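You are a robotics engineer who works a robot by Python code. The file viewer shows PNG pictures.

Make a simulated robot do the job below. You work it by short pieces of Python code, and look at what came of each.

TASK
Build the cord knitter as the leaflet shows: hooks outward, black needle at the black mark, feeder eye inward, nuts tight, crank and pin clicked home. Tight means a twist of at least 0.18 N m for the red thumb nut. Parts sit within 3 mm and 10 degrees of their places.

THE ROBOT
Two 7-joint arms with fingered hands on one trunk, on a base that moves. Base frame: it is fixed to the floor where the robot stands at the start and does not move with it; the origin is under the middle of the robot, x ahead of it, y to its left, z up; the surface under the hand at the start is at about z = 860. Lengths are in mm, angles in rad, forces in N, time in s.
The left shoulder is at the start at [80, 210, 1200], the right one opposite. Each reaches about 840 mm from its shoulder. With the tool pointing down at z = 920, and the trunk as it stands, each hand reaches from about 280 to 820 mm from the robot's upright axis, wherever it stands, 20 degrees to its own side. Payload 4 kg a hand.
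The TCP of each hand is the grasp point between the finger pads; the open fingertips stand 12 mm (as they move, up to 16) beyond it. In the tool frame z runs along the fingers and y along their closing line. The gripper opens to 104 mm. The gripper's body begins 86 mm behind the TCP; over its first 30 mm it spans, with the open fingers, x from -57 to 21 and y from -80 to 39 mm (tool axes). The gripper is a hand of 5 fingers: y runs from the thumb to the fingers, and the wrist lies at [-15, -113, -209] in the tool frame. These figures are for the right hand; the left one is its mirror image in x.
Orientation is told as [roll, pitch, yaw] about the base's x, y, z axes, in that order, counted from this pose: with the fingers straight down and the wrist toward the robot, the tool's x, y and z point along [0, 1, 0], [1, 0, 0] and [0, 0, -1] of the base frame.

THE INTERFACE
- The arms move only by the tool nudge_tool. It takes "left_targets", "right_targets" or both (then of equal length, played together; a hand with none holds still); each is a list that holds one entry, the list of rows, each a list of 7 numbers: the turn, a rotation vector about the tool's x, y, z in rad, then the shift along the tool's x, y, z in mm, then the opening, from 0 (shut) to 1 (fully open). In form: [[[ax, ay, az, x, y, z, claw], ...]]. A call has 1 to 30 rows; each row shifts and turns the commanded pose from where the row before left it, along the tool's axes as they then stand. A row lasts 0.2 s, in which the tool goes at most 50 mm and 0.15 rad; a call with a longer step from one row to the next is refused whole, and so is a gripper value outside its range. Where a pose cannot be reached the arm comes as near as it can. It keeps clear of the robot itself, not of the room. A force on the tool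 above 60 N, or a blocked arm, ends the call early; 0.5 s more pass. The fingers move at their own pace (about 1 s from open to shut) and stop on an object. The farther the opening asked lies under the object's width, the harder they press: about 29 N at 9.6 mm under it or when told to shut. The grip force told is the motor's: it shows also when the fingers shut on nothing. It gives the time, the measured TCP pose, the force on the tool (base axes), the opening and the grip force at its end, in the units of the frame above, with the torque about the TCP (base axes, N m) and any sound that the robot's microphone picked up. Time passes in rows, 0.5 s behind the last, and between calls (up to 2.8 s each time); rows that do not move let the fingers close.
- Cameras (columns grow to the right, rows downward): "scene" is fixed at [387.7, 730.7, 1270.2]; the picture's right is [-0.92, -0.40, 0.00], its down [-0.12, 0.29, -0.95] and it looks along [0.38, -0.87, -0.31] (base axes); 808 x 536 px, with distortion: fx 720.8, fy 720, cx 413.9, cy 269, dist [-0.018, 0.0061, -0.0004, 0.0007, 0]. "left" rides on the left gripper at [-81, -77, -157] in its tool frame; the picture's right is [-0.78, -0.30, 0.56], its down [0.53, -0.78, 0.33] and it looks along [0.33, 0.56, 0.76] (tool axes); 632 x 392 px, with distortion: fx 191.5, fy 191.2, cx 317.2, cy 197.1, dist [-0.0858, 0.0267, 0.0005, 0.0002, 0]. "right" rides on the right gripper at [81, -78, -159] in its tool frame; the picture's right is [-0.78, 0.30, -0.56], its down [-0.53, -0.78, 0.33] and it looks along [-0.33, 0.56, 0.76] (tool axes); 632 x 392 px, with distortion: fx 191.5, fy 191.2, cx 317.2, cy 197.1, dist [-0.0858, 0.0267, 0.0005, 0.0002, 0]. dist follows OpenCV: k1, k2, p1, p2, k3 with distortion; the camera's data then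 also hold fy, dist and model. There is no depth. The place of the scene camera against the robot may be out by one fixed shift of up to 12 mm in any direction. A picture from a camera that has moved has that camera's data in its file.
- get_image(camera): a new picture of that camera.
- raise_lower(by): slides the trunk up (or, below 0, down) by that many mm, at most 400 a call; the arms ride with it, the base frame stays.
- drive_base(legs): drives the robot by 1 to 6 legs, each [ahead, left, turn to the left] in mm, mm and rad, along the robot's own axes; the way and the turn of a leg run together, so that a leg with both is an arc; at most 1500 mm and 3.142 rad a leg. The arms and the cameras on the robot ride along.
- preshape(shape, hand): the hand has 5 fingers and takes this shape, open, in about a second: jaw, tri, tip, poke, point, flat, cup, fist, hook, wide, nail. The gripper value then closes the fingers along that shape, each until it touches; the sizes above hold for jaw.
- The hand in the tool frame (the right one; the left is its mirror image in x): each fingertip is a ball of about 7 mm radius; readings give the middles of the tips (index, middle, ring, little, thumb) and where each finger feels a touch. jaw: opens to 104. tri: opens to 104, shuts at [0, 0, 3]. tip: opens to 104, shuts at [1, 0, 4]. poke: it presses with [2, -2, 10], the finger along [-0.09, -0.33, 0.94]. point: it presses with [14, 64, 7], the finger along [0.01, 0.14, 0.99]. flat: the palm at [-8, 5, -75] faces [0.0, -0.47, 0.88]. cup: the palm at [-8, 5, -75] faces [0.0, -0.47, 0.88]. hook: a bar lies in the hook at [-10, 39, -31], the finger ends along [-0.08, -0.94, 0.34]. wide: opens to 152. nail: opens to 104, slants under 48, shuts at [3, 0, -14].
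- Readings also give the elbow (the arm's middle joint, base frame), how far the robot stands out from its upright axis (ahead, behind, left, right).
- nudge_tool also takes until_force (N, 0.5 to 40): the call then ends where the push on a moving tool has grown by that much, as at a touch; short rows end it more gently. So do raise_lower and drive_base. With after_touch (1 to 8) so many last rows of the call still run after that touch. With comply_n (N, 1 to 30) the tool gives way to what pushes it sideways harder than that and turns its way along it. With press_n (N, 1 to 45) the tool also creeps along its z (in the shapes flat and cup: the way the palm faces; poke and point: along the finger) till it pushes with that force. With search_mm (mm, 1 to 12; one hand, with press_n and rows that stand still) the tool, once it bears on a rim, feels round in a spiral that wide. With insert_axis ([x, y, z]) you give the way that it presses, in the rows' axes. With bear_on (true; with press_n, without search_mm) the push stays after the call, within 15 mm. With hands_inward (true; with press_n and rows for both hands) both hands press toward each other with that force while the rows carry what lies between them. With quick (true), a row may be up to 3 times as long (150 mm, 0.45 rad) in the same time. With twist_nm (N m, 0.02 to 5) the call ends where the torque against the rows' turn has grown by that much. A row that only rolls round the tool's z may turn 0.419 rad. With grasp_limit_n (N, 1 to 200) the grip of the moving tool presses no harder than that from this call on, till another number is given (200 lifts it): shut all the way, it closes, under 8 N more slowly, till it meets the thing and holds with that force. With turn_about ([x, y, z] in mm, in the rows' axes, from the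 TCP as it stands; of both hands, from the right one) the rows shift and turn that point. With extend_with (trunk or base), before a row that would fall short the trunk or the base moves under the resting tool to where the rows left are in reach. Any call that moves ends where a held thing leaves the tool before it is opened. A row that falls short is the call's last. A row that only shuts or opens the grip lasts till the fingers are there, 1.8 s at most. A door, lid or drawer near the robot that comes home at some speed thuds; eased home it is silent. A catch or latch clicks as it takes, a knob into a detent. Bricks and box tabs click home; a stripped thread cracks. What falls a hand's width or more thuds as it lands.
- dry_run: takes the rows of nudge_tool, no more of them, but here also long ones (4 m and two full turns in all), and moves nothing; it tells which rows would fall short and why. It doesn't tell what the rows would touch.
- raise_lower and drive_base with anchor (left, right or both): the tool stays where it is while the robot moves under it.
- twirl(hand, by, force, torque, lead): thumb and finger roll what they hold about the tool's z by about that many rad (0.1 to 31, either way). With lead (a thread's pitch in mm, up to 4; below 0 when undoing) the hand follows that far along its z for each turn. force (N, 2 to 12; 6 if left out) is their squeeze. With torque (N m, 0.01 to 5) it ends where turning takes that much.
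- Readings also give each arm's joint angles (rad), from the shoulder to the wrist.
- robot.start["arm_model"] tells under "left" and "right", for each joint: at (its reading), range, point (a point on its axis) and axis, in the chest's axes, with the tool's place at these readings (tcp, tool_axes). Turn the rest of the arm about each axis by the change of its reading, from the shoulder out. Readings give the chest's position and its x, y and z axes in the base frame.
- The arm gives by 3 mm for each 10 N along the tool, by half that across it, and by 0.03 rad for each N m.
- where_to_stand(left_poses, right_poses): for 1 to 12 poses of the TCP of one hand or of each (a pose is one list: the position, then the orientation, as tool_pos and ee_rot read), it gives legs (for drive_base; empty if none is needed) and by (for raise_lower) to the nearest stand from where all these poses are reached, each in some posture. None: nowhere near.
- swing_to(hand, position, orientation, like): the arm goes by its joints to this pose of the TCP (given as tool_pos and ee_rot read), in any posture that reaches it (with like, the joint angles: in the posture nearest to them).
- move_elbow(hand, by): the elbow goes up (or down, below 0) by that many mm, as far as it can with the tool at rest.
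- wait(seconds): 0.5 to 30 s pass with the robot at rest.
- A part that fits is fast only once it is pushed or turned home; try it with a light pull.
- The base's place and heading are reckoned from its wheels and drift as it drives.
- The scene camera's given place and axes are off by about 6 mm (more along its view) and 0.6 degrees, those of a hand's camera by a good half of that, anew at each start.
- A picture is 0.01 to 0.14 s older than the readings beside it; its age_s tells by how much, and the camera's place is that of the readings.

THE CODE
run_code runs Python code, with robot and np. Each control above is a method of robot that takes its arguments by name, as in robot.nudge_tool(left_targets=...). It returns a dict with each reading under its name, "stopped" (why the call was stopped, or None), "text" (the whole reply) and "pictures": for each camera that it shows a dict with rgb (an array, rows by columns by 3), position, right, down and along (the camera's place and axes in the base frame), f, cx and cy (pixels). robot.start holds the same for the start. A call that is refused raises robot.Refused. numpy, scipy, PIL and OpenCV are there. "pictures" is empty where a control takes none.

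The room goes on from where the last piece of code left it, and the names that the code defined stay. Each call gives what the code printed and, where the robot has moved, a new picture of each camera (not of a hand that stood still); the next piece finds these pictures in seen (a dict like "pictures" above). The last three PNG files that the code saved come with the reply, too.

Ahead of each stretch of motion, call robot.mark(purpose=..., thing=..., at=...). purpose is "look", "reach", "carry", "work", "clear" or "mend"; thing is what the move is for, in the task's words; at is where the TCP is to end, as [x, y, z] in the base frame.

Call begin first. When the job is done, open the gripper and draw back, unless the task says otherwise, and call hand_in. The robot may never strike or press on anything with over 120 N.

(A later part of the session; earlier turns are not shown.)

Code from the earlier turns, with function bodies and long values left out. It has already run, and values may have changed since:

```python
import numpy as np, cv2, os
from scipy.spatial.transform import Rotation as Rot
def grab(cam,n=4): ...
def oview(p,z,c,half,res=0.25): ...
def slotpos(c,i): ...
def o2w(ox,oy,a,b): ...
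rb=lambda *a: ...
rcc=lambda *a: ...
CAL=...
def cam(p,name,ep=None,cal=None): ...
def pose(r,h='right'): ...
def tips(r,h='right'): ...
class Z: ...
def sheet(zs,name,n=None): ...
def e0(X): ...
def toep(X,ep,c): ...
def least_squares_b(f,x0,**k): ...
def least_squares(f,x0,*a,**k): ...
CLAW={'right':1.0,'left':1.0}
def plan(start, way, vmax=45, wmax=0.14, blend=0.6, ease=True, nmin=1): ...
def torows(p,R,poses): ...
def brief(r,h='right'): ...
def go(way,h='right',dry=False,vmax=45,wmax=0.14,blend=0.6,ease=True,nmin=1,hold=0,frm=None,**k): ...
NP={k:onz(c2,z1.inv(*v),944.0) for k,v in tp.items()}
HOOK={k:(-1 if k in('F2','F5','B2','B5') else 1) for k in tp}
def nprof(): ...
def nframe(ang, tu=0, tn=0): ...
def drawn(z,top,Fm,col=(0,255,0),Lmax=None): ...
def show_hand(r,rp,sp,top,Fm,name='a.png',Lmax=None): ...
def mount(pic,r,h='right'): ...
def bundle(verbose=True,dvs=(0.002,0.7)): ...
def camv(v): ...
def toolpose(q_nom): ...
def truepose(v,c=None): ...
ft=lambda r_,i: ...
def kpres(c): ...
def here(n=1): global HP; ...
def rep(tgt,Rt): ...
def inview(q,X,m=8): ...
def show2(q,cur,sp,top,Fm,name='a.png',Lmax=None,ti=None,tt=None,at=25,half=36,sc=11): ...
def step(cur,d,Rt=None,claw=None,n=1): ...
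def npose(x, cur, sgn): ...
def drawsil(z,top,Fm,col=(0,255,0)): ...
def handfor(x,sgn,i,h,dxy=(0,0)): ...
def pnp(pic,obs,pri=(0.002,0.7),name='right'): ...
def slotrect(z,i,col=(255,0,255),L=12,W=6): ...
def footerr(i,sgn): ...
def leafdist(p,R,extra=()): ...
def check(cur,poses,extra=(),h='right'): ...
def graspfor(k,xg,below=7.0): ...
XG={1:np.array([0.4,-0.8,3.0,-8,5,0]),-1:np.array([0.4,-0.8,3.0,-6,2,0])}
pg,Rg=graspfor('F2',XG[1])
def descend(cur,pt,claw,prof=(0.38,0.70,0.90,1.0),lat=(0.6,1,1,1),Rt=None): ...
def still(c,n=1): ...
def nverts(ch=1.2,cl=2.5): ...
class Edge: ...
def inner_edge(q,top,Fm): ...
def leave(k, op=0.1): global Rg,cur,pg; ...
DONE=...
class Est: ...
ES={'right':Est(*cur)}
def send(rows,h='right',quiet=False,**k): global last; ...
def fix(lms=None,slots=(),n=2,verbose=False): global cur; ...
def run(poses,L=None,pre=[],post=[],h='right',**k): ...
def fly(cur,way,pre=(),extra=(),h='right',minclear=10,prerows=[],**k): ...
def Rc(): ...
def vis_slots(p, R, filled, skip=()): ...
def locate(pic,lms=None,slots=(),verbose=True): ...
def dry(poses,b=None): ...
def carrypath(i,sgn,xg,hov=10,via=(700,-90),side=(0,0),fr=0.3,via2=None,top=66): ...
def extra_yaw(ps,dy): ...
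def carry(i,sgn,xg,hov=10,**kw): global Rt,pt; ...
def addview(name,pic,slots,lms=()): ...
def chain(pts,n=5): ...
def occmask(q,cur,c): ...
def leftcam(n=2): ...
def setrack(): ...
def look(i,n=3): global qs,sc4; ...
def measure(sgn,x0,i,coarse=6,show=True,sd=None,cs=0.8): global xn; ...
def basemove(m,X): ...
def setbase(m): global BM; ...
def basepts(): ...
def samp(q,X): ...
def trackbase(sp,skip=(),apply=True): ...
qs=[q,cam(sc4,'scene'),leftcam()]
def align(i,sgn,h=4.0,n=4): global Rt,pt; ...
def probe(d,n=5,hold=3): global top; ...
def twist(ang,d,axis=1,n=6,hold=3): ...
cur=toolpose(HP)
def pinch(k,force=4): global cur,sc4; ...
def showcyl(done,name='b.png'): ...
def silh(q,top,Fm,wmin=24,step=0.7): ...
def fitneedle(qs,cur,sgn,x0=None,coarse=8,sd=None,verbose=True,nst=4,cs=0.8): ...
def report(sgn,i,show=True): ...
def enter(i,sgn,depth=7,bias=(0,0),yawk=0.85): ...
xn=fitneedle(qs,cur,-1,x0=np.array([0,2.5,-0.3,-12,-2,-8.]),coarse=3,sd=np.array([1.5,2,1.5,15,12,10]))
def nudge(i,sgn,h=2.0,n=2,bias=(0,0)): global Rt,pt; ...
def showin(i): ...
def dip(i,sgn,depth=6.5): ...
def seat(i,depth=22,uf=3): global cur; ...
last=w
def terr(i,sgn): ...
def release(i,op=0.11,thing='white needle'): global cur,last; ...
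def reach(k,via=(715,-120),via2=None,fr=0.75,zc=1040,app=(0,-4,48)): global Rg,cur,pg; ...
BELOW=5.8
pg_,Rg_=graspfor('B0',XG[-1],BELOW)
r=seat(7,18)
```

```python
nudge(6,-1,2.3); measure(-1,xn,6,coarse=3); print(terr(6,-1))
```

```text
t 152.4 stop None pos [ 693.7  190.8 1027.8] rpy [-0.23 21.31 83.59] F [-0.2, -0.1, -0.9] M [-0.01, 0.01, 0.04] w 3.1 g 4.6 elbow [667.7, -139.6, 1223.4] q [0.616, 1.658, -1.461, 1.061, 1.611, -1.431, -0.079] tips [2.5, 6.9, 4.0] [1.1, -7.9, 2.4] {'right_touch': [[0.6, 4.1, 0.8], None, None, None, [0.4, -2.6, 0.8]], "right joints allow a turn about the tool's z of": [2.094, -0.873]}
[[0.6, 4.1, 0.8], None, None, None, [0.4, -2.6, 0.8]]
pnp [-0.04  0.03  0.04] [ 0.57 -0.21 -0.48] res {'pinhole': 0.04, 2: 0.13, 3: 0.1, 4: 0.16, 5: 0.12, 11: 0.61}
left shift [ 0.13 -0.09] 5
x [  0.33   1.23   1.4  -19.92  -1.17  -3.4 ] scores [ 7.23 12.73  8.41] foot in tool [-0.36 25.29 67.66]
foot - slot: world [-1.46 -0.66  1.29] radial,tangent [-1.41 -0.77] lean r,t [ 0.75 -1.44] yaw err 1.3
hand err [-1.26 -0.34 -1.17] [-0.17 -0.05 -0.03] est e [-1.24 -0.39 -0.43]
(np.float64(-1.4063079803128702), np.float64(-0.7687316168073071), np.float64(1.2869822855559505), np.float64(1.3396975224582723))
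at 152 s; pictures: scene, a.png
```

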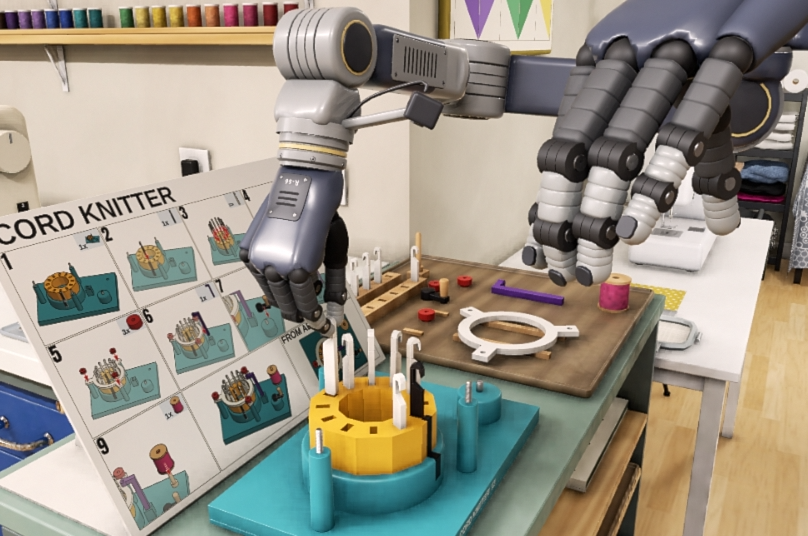

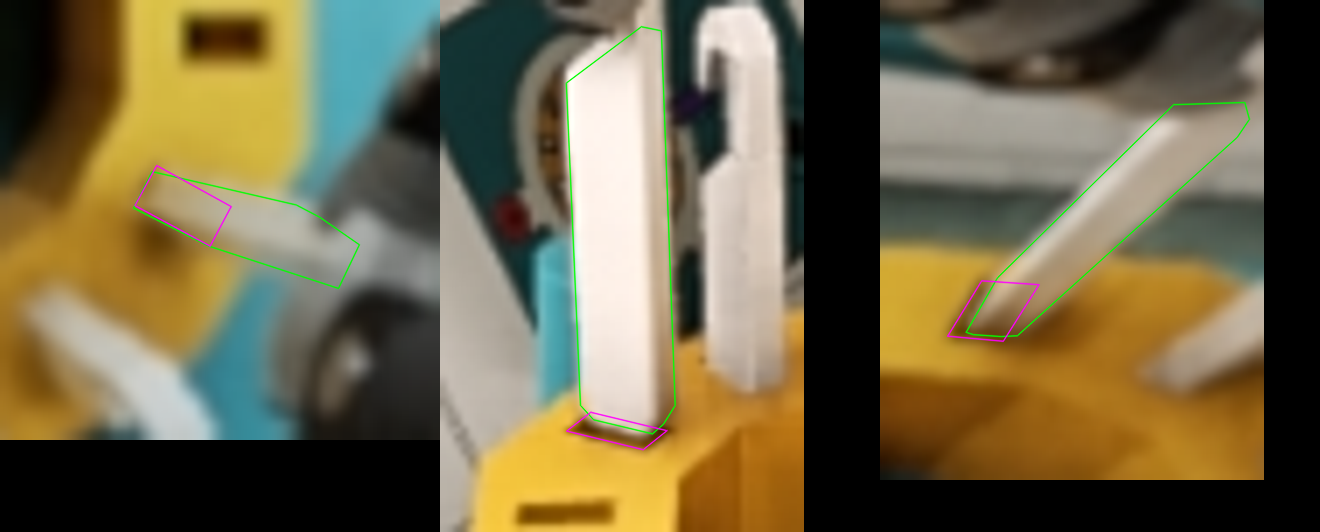

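```python
r=dip(6,-1)
```

```text
t 153.5 stop None pos [ 696.5  189.6 1019.1] rpy [-0.23 21.31 83.59] F [0.2, -0.3, -0.2] M [0.02, -0.04, 0.02] w 3.1 g 3.4 elbow [665.2, -139.9, 1219.0] q [0.614, 1.644, -1.464, 1.058, 1.6, -1.422, -0.084] tips [2.5, 6.9, 4.0] [1.1, -7.9, 2.4] {'right_touch': [[0.3, 3.9, 0.5], None, None, None, [1.1, -2.3, 1.4]], "right joints allow a turn about the tool's z of": [2.094, -0.873]}
[[0.3, 3.9, 0.5], None, None, None, [1.1, -2.3, 1.4]]
pnp [-0.11 -0.06  0.04] [-0.1  -0.61  0.18] res {'pinhole': 0.04, 2: 0.07, 3: 0.03, 4: 0.13, 5: 0.07, 11: 0.75}
left shift [ 0.16 -0.07] 5
moved [ 2.06  0.59 -7.33] foot if rigid [ 0.54 -0.18 -6.04]
at 154 s; pictures: scene, right, a.png
```

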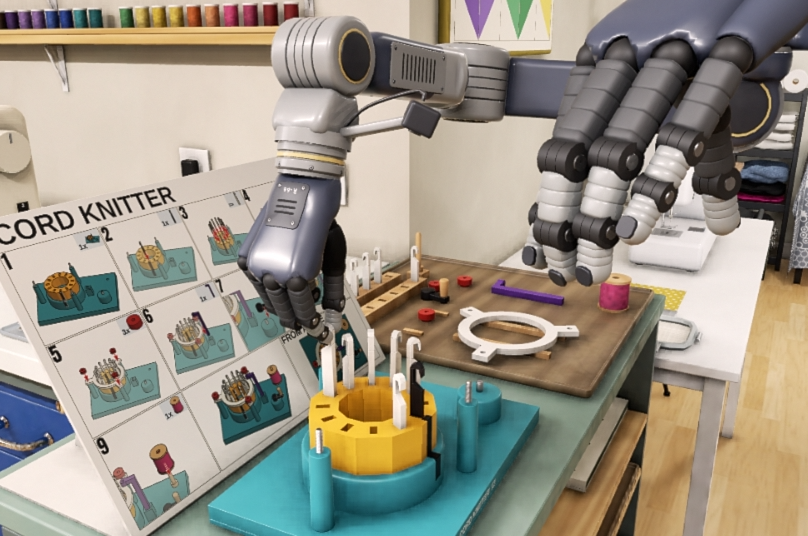

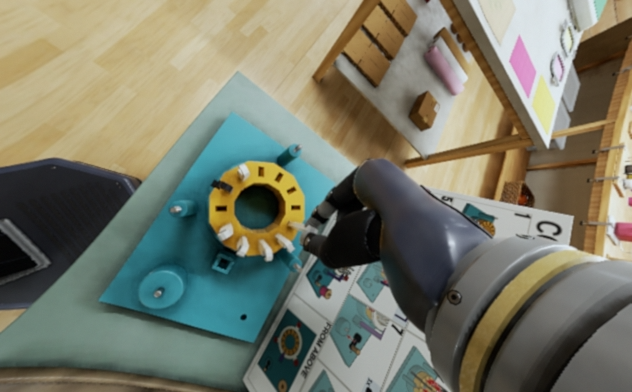

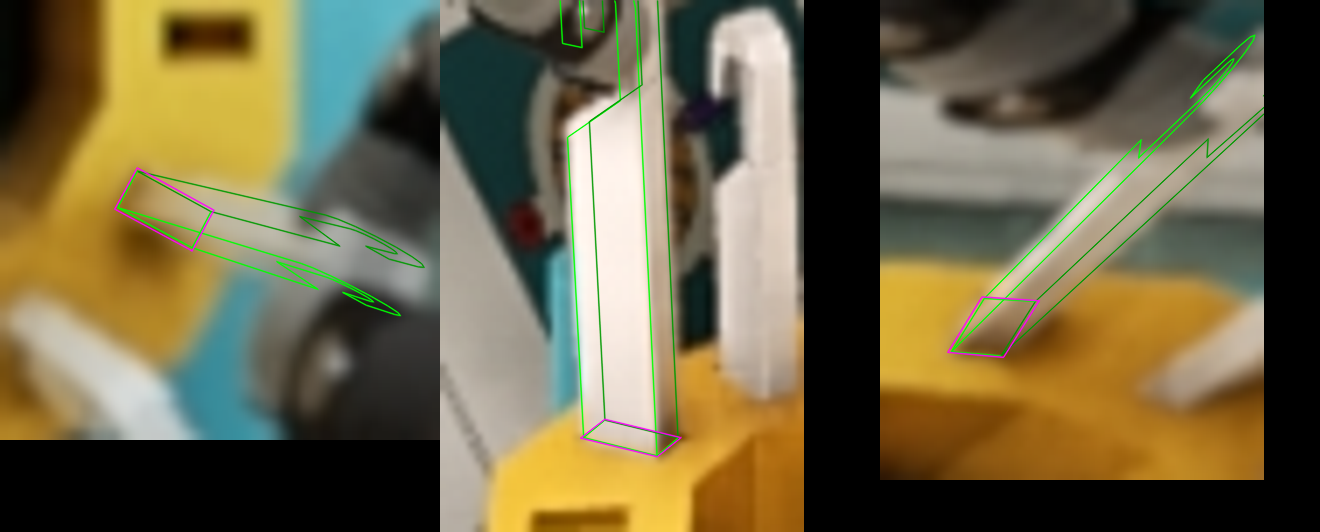

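```python
r=seat(6,depth=18); 
if r['stopped'] is None: release(6)
showcyl(DONE)
```

```text
t 154.4 stop None pos [ 695.3  187.6 1006.4] rpy [-0.29 21.2  83.65] F [-0.2, 0.8, -0.3] M [0.07, 0.0, -0.01] w 2.8 g 4.3 elbow [668.3, -145.6, 1210.9] q [0.63, 1.618, -1.473, 1.082, 1.583, -1.401, -0.077] tips [2.0, 7.3, 4.3] [1.1, -7.9, 2.4] {'right_touch': [[1.9, 6.5, 7.0], None, None, None, [0.9, -3.4, -1.3]], "right joints allow a turn about the tool's z of": [2.094, -0.873]}
[[1.9, 6.5, 7.0], None, None, None, [0.9, -3.4, -1.3]]
eye over slot [-0.18 -0.09 52.13]
shift [0.16 2.25 0.  ]
None
base [-0.09 -2.51  0.5 ] change [-0.03  0.07 -0.07] {'left': 0.19, 'rightedge': 0.24, 's2': 0.11, 's3': 0.09, 's4': 0.1, 's5': 0.13, 'stud1': 0.1}
at 155 s; pictures: scene, right, b.png
```

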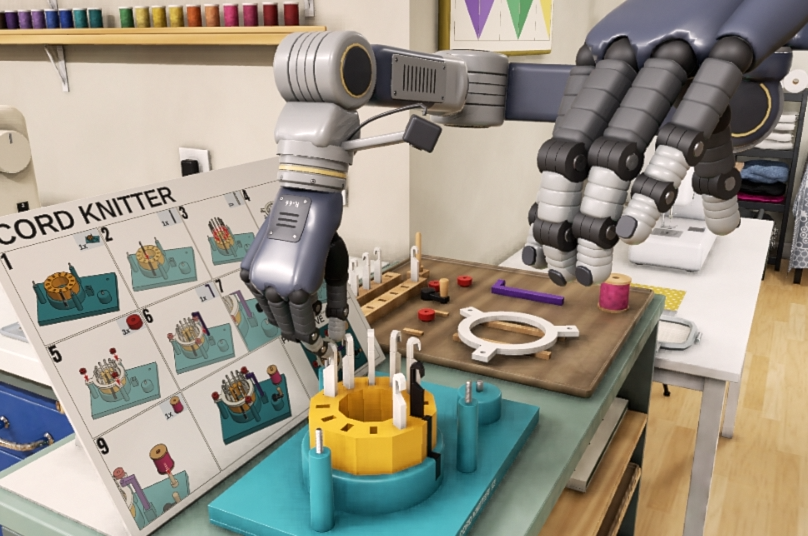

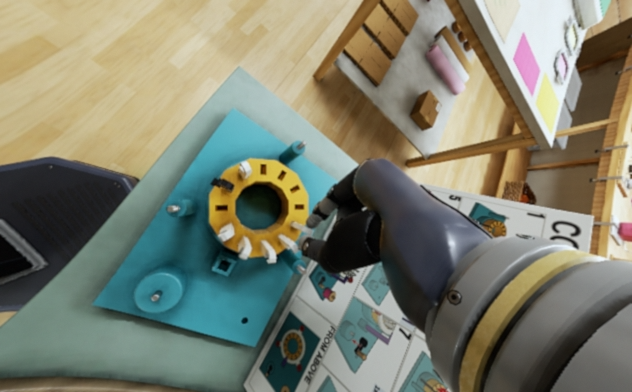

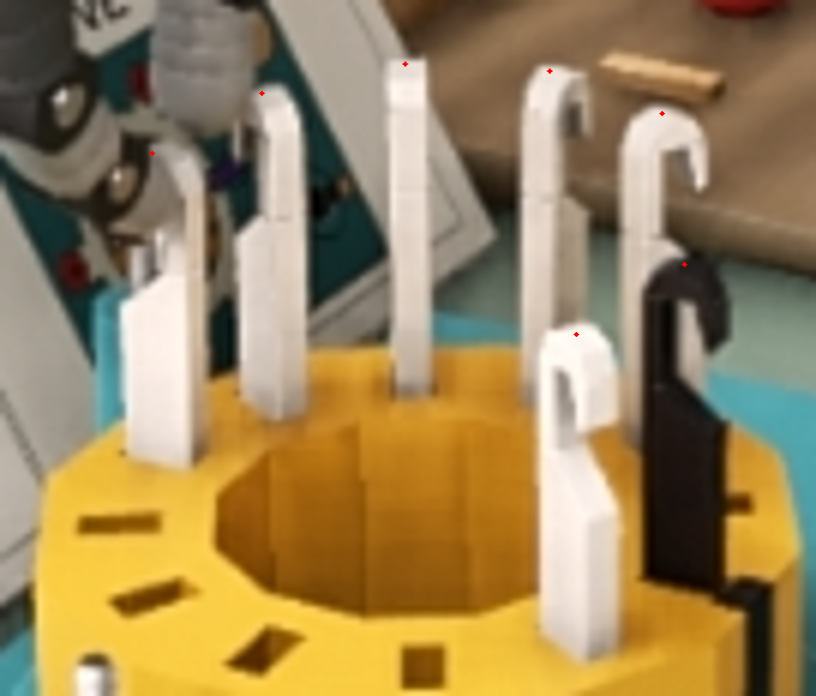

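```python
reach('B1',via=(745,-195),app=(-8,-14,42),fr=0.9)
q=fix(); z=Z(q,NP['B1'],(50,40),8); z.dot(NP['B1'],(255,0,0)); 
for i in (0,4): z.ball(cur[0]+cur[1]@ft(last,i),7)
s=grab('scene',2); z2=Z(cam(s,'scene'),NP['B1']+[0,0,5],(40,40),8); z2.dot(NP['B1'],(255,0,0))
sheet([z,z2],'a.png')
```

```text
15 rows; leaflet clearance 59; every row is in reach
hover err [-2.33  1.84 22.14] [-0.02 -0.16  0.1 ] est e [-1.14  0.96  0.1 ]
at 160 s; pictures: scene, right, a.png
```

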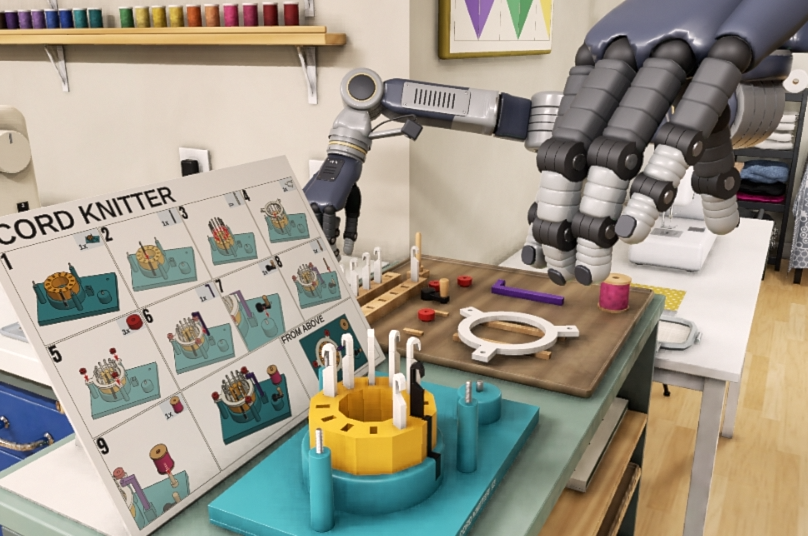

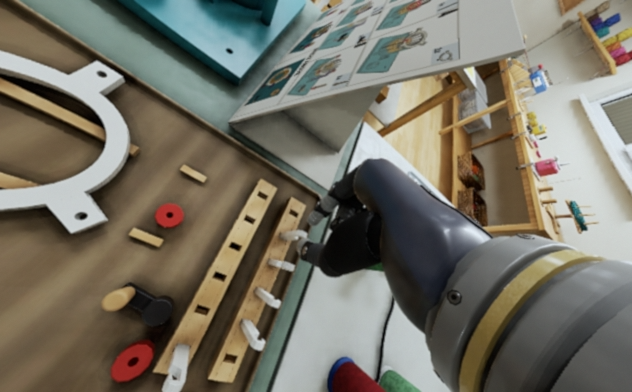

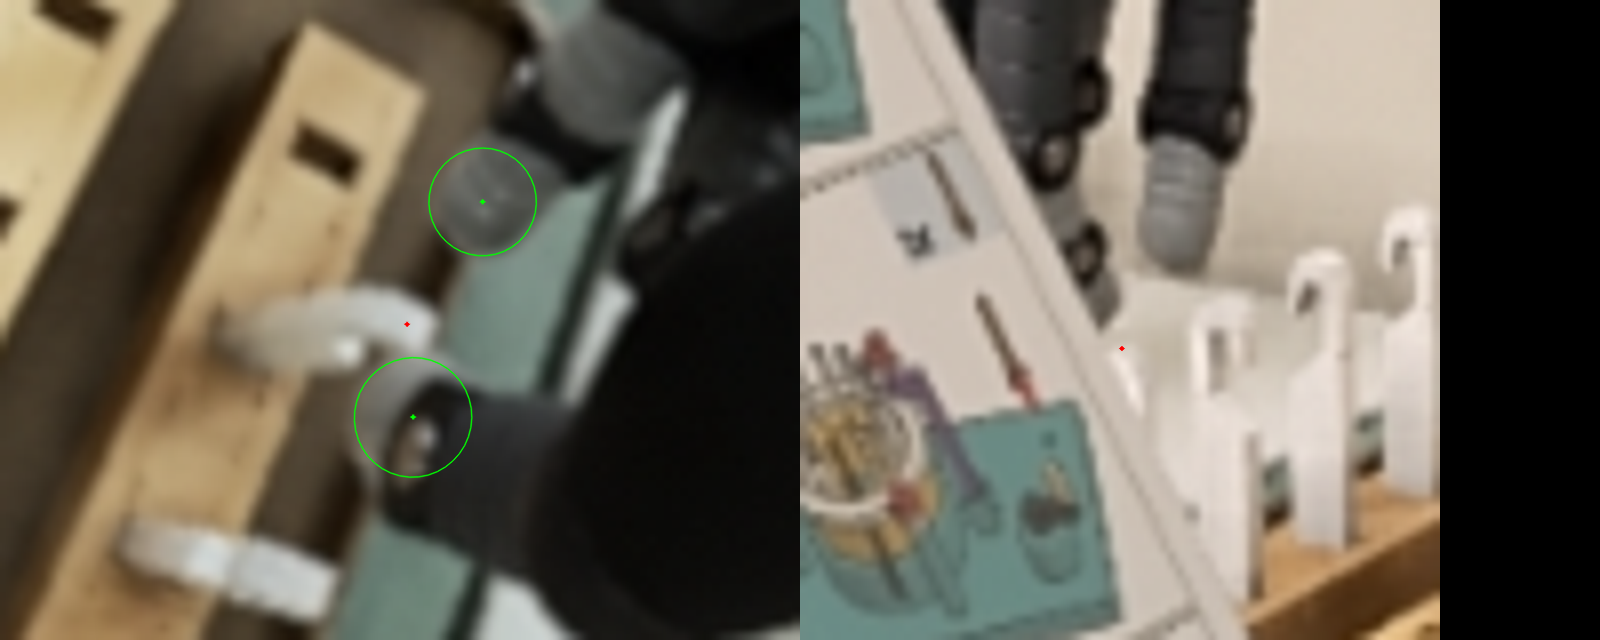

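```python
q=pinch('B1')
z=Z(q,NP['B1'],(50,40),8); z.dot(NP['B1'],(255,0,0))
for i in (0,4): z.ball(cur[0]+cur[1]@ft(last,i),7)
sheet([z],'a.png')
```

```text
err [-0.67 -0.93 -0.5 ]
t 162.4 stop None pos [ 885.  -201.8  941.8] rpy [-0.29  8.02 80.73] F [1.0, 0.4, 0.8] M [0.02, -0.02, -0.02] w 0.0 g 3.9 elbow [604.3, -397.9, 1131.1] q [1.543, 1.374, -1.314, 0.965, 1.71, -1.424, -1.11] tips [0.8, 7.3, 4.9] [-0.1, -8.6, 2.8] {'right_touch': [[1.4, 2.7, 4.5], None, None, None, [0.3, -2.6, 2.2]], "right joints allow a turn about the tool's z of": [3.665, -0.873]}
[[1.4, 2.7, 4.5], None, None, None, [0.3, -2.6, 2.2]]
err [ 0.77 -0.32 -0.36]
at 162 s; pictures: scene, right, a.png
```

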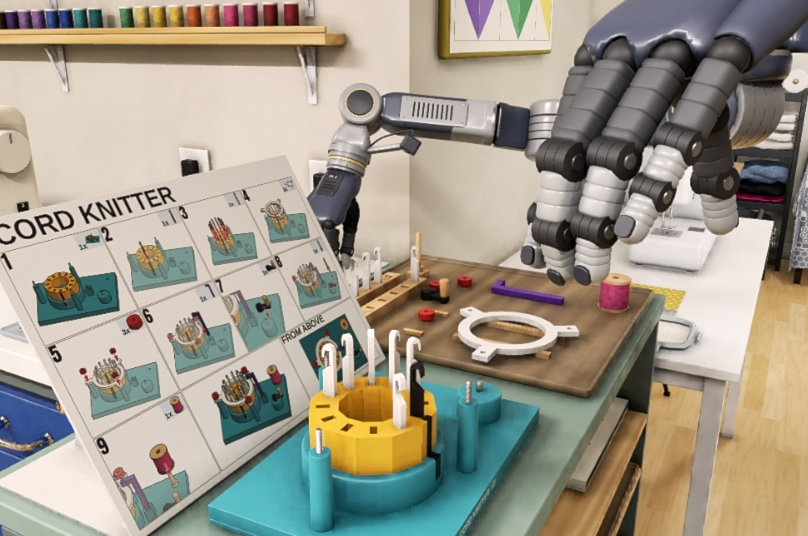

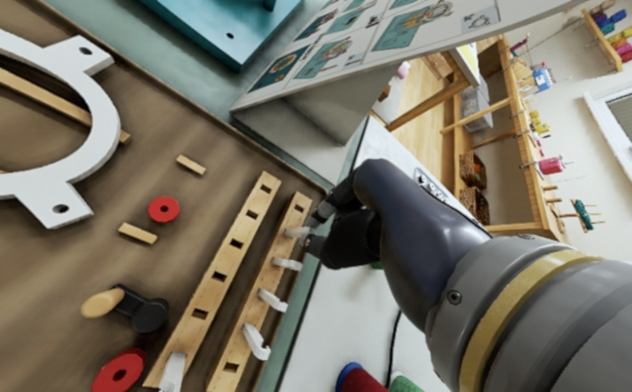

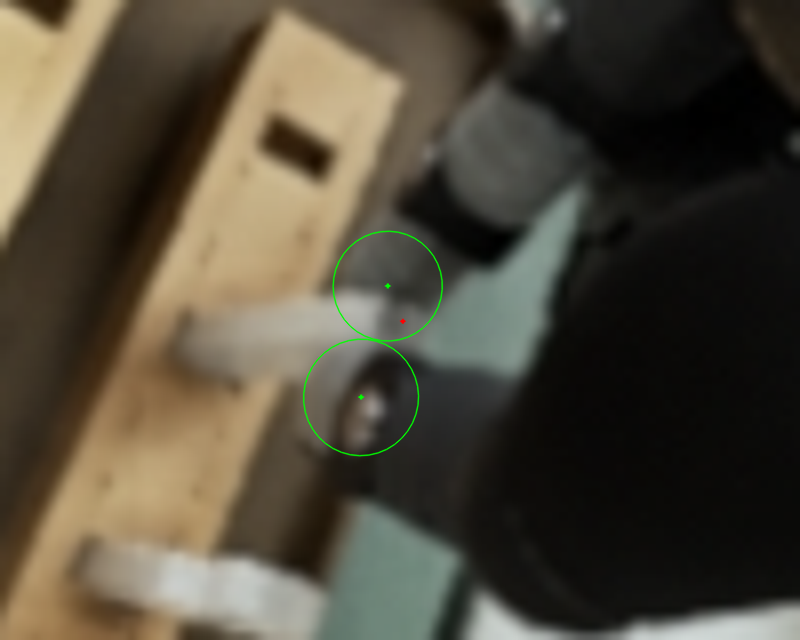

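```python
xg=np.array([0.2,0.9,2.2,-12,0,-3])
carry(5,-1,xg,side=(-40,-12),via=(745,-150),fr=0.3,top=70,hov=9)
measure(-1,xg,5,coarse=(12,9),cs=1.0); print(terr(5,-1))
```

```text
17 rows; leaflet clearance 58; every row is in reach
t 167.0 stop None pos [ 692.9  209.  1033. ] rpy [ -0.34  11.97 112.7 ] F [-0.7, 0.2, 0.0] M [-0.01, 0.01, -0.02] w 0.0 g 4.6 elbow [667.3, -140.2, 1208.5] q [0.618, 1.623, -1.393, 0.983, 1.778, -1.4, -0.674] tips [0.8, 7.3, 4.9] [0.8, -9.6, 2.9] {'right_touch': [[0.9, 4.0, 3.2], None, None, None, [1.8, -2.4, 3.1]], "right joints allow a turn about the tool's z of": [2.793, -0.698]}
[[0.9, 4.0, 3.2], None, None, None, [1.8, -2.4, 3.1]]
pnp [-0.05 -0.01  0.09] [-0.07 -0.25  0.23] res {'pinhole': 0.0, 2: 0.25, 3: 0.1, 4: 0.04, 11: 0.4}
left shift [ 0.1  -0.07] 5
x [-0.54 -0.05  5.65 -3.41 -0.43 -7.25] scores [ 5.98 11.73  7.77] foot in tool [-0.8   4.17 76.03]
foot - slot: world [  6.52 -14.02   5.69] radial,tangent [ -0.22 -15.46] lean r,t [ 0.   -8.62] yaw err 4.1
hand err [ 0.58 -3.24 -0.93] [-0.09  0.02 -0.09] est e [ 0.33 -1.51 -0.49]
(np.float64(-0.21814078177693702), np.float64(-15.461178075787332), np.float64(5.692442445235542), np.float64(4.131143103513595))
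at 167 s; pictures: scene, right, a.png
```

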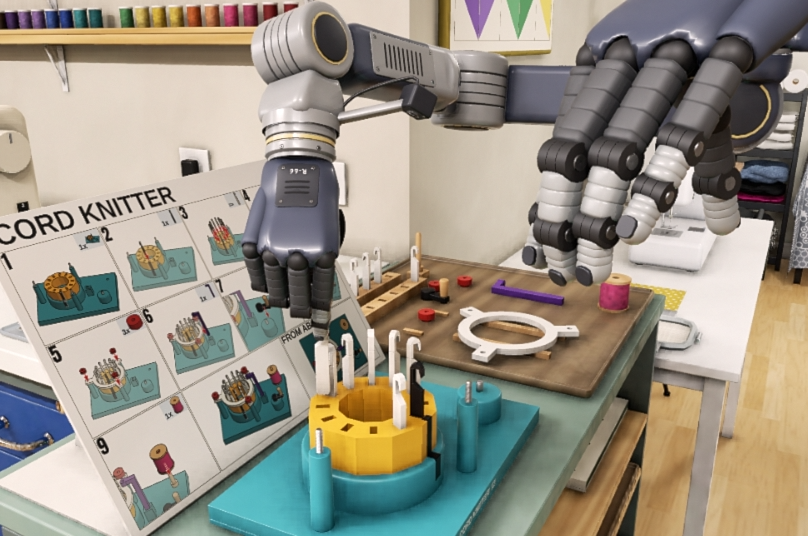

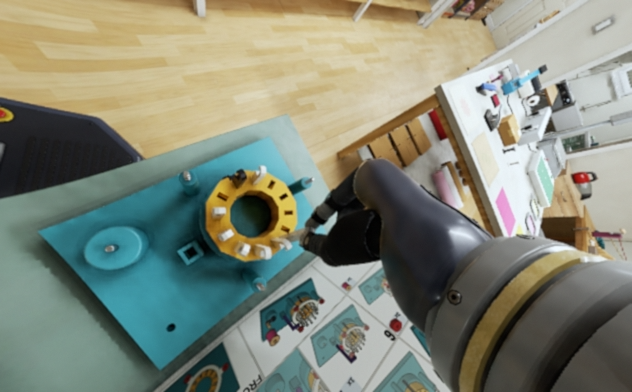

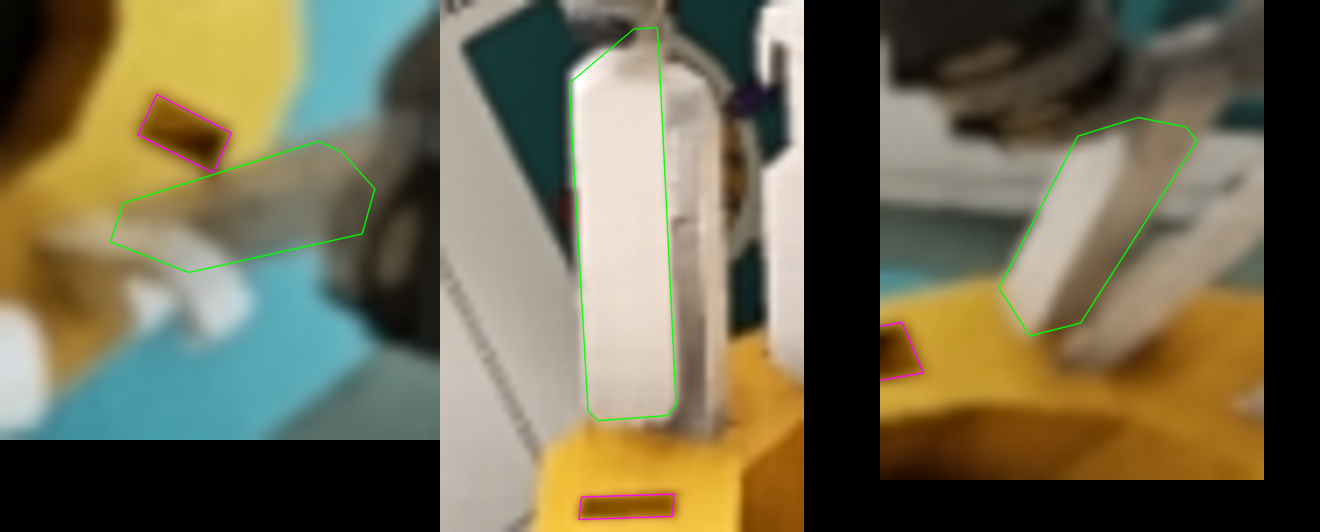

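```python
align(5,-1,5.0,4); measure(-1,xn,5,coarse=4); print(terr(5,-1))
```

```text
t 168.3 stop None pos [ 689.6  211.8 1034.1] rpy [  0.23   3.32 108.29] F [-0.1, 0.1, 0.4] M [0.04, 0.0, -0.04] w 0.0 g 4.0 elbow [674.5, -170.6, 1187.8] q [0.719, 1.557, -1.335, 1.093, 1.782, -1.283, -0.616] tips [0.8, 7.3, 4.9] [0.8, -9.6, 2.9] {'right_touch': [[1.1, 2.8, 4.3], None, None, None, [1.1, -3.0, 3.6]], "right joints allow a turn about the tool's z of": [2.967, -0.873]}
[[1.1, 2.8, 4.3], None, None, None, [1.1, -3.0, 3.6]]
pnp [-0.07 -0.08  0.16] [-0.66 -0.94 -0.7 ] res {'pinhole': 0.06, 2: 0.09, 3: 0.03}
left shift [ 0.12 -0.03] 4
x [ -0.69  -1.61   5.11  -5.5   -0.37 -11.76] scores [ 6.01 12.25  8.95] foot in tool [-0.45  5.14 75.28]
foot - slot: world [-0.38  0.43  5.97] radial,tangent [-0.15  0.55] lean r,t [-0.11  2.21] yaw err 4.2
hand err [ 0.31 -0.56  0.28] [ 0.11  0.03 -0.26] est e [ 0.06 -0.32  0.19]
(np.float64(-0.15381431903641787), np.float64(0.54847962062062), np.float64(5.965109810572358), np.float64(4.2480865199314035))
at 168 s; pictures: scene, right, a.png
```

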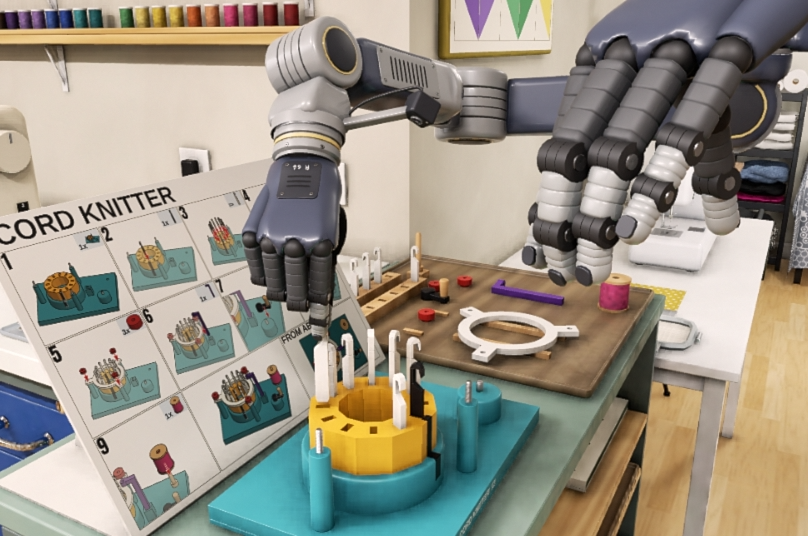

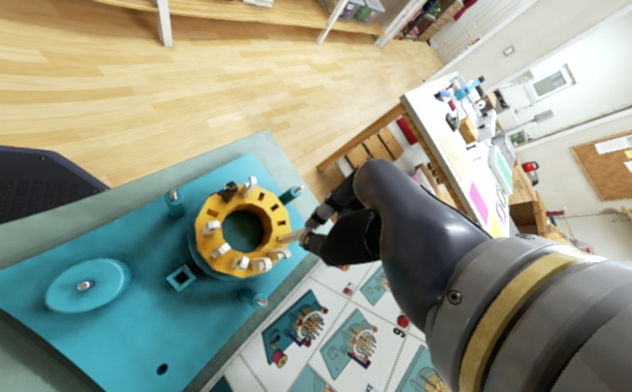

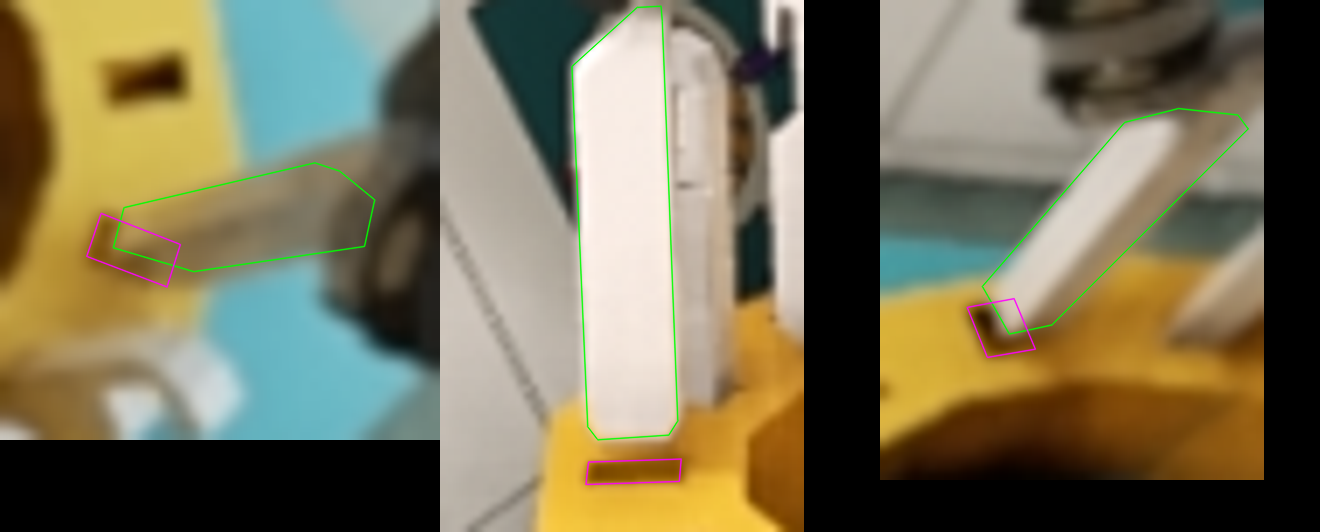

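```python
xn[5]=-10.3; xn[3]=-5.0; xn[1]=-1.2
align(5,-1,2.8,2); measure(-1,xn,5,coarse=3); print(terr(5,-1))
```

```text
t 168.9 stop None pos [ 690.8  212.2 1030.8] rpy [ -0.34   4.93 105.48] F [-0.2, -0.8, -0.7] M [-0.01, -0.01, 0.0] w 0.0 g 4.1 elbow [673.2, -167.4, 1192.0] q [0.71, 1.569, -1.358, 1.11, 1.747, -1.271, -0.541] tips [0.8, 7.3, 4.9] [0.8, -9.6, 2.9] {'right_touch': [[1.5, 2.9, 4.0], None, None, None, [1.5, -2.8, 3.1]], "right joints allow a turn about the tool's z of": [2.793, -0.873]}
[[1.5, 2.9, 4.0], None, None, None, [1.5, -2.8, 3.1]]
pnp [-0.04 -0.07  0.07] [-0.42 -0.61 -0.43] res {'pinhole': 0.04, 2: 0.16, 3: 0.1, 11: 0.7}
left shift [ 0.15 -0.08] 4
x [ -0.28  -0.5    5.13  -4.13  -0.96 -13.87] scores [ 6.23 12.51  8.42] foot in tool [-0.84  4.66 75.43]
foot - slot: world [ 0.99 -0.62  2.66] radial,tangent [ 0.62 -0.99] lean r,t [ 0.62 -1.03] yaw err 3.6
hand err [ 0.31 -0.37 -0.08] [-0.02 -0.27  0.04] est e [ 0.26 -0.36 -0.03]
(np.float64(0.6210034006584741), np.float64(-0.9888521080999849), np.float64(2.6551429416533665), np.float64(3.6349617109676546))
at 169 s; pictures: scene, right, a.png
```

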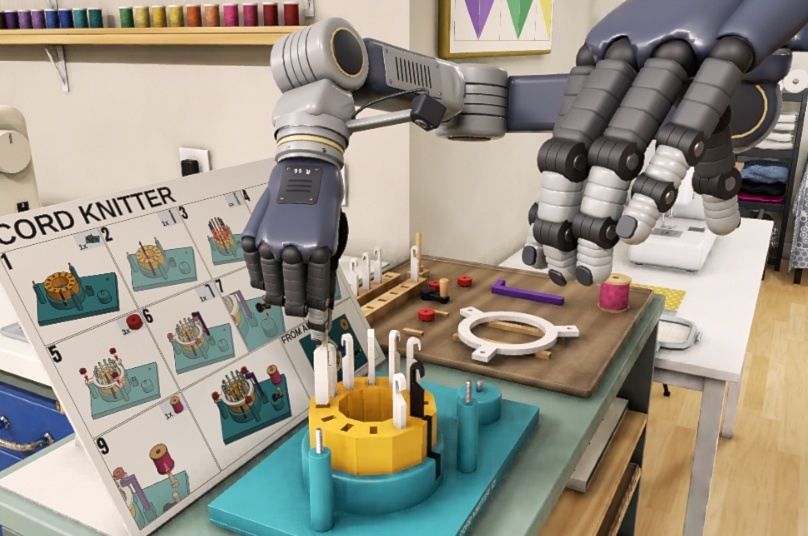

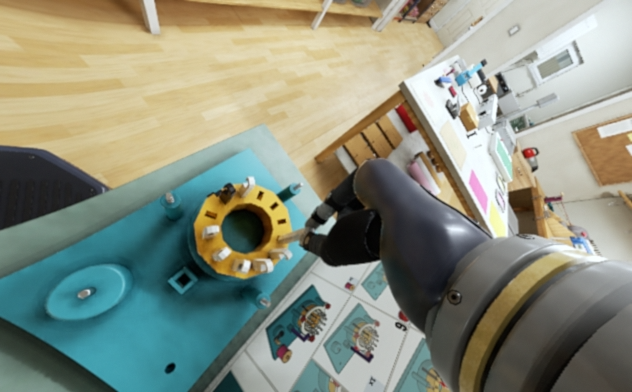

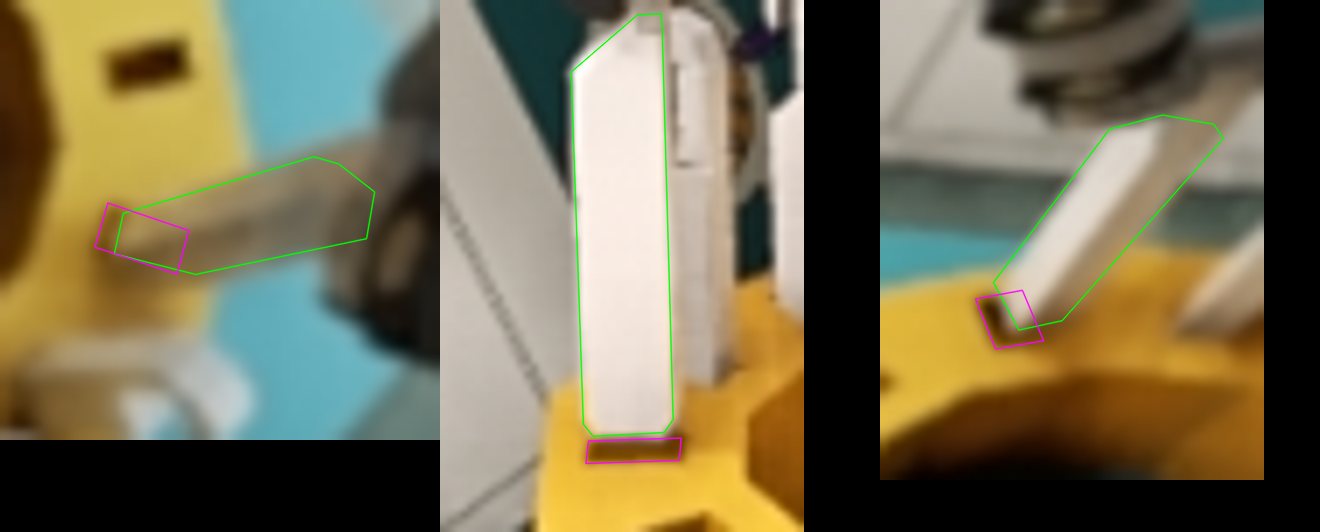

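```python
for y0 in (-2,-8,-14,-20):
    x0=xn.copy(); x0[5]=y0
    x_=fitneedle(qs,cur,-1,x0=x0,coarse=2,sd=np.array([1.5,2,2.5,15,12,10]))
top,Fm=npose(xn,cur,-1)
sheet([Z(k,top+60*Fm[:,2],(w,h),s,1.0) for k,w,h,s in zip(qs,(18,20,18),(18,30,22),(14,10,14))],'a.png')
```

```text
x [ -0.48  -1.22   4.84  -5.12  -0.8  -13.88] scores [ 6.24 12.58  8.34] foot in tool [-0.7   5.12 75.06]
x [ -0.45  -0.92   4.81  -4.85  -0.76 -13.91] scores [ 6.25 12.57  8.32] foot in tool [-0.65  5.09 75.06]
x [ -0.36  -0.38   5.07  -3.93  -0.85 -13.91] scores [ 6.23 12.52  8.43] foot in tool [-0.81  4.53 75.4 ]
x [ -0.32  -0.4    5.14  -3.95  -0.9  -13.9 ] scores [ 6.22 12.51  8.43] foot in tool [-0.84  4.54 75.46]
at 169 s; pictures: a.png
```

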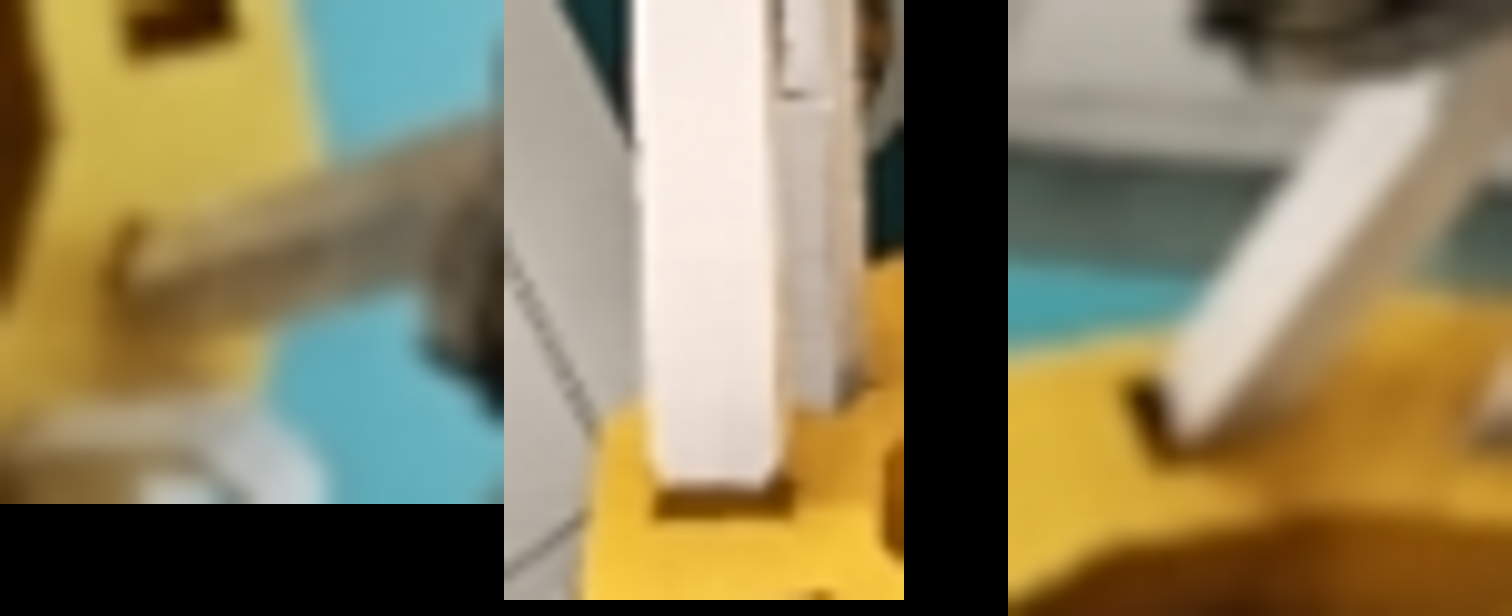

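```python
xn=np.array([-0.42,-0.8,4.95,-4.5,-0.83,-13.9]); print(terr(5,-1)); r=dip(5,-1)
```

```text
(np.float64(0.5743364199089815), np.float64(-0.8231997792324367), np.float64(2.8493744689968707), np.float64(3.657384075480989))
t 170.3 stop stopped in row 4 (right hand): the force on the tool changed by as much as was asked; the commanded pose now lies on the row's line, as far along as the tool got pos [ 691.5  213.7 1027.4] rpy [ -0.34   5.04 105.48] F [-0.3, 0.8, -0.3] M [0.02, 0.03, 0.02] w 0.0 g 3.9 elbow [673.0, -168.4, 1194.0] q [0.709, 1.581, -1.377, 1.103, 1.768, -1.258, -0.545] tips [0.3, 6.8, 4.9] [-0.2, -7.5, 4.2] {'right_touch': [[1.0, 2.3, 2.0], None, None, None, [0.4, -2.9, 2.1]], "right joints allow a turn about the tool's z of": [2.793, -0.873], 'stopped in row 4 (right hand)': "the force on the tool changed by as much as was asked; the commanded pose now lies on the row's line, as far along as the tool got"}
[[1.0, 2.3, 2.0], None, None, None, [0.4, -2.9, 2.1]]
pnp [-0.05 -0.09  0.15] [-0.5  -0.5   0.36] res {'pinhole': 0.05, 2: 0.06, 3: 0.06, 11: 0.64}
left shift [ 0.27 -0.04] 5
moved [ 0.6   0.66 -2.96] foot if rigid [ 1.39  0.19 -0.12]
at 170 s; pictures: scene, right, a.png
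```

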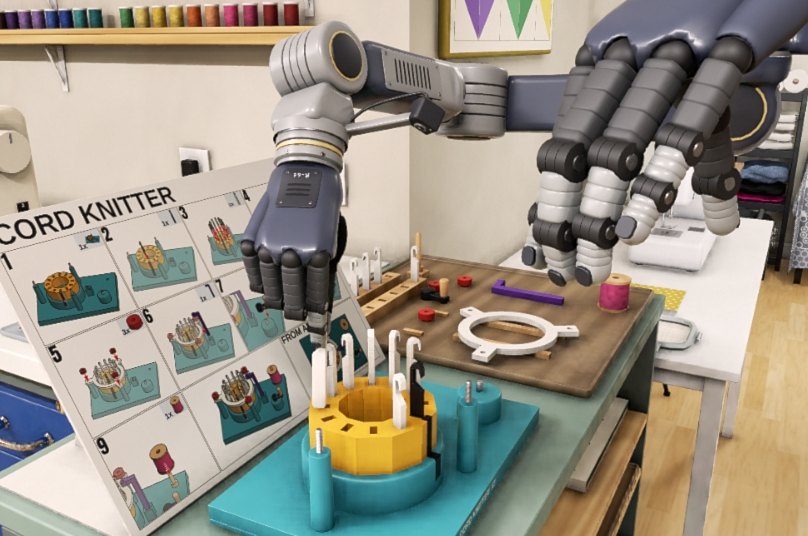

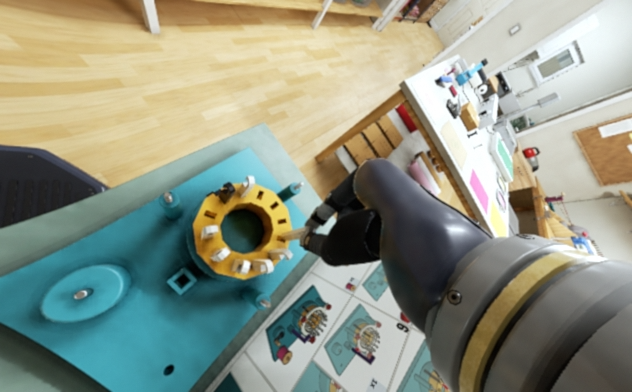

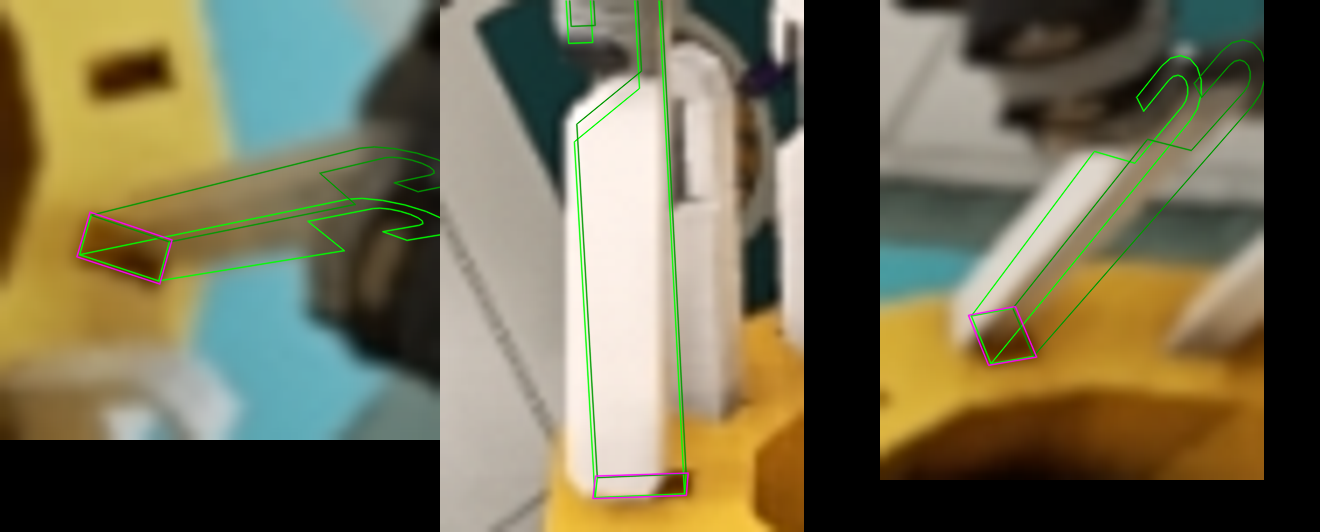

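```python
x0=xn.copy(); x0[2]=4
measure(-1,x0,5,coarse=5); print(terr(5,-1))
top,Fm=npose(xn,cur,-1)
sheet([Z(k,top+35*Fm[:,2],(w,h),s,1.0) for k,w,h,s in zip(qs,(26,24,28),(26,48,36),(10,7,9))],'b.png')
```

```text
pnp [-0.05 -0.09  0.15] [-0.5  -0.5   0.37] res {'pinhole': 0.05, 2: 0.06, 3: 0.05, 11: 0.63}
left shift [ 0.27 -0.04] 5
x [ -0.19  -0.25   3.17  -7.41  -2.34 -13.18] scores [ 5.8 12.3  8.6] foot in tool [-1.99  9.09 73.03]
foot - slot: world [1.37 4.82 1.71] radial,tangent [3.32 3.74] lean r,t [2.17 2.19] yaw err 3.0
hand err [ 0.91  0.28 -3.04] [-0.01 -0.2   0.05] est e [-0.17 -0.11  0.15]
(np.float64(3.3228117768437007), np.float64(3.742792373297037), np.float64(1.7083983596187409), np.float64(2.970607183656772))
at 170 s; pictures: a.png, b.png
```

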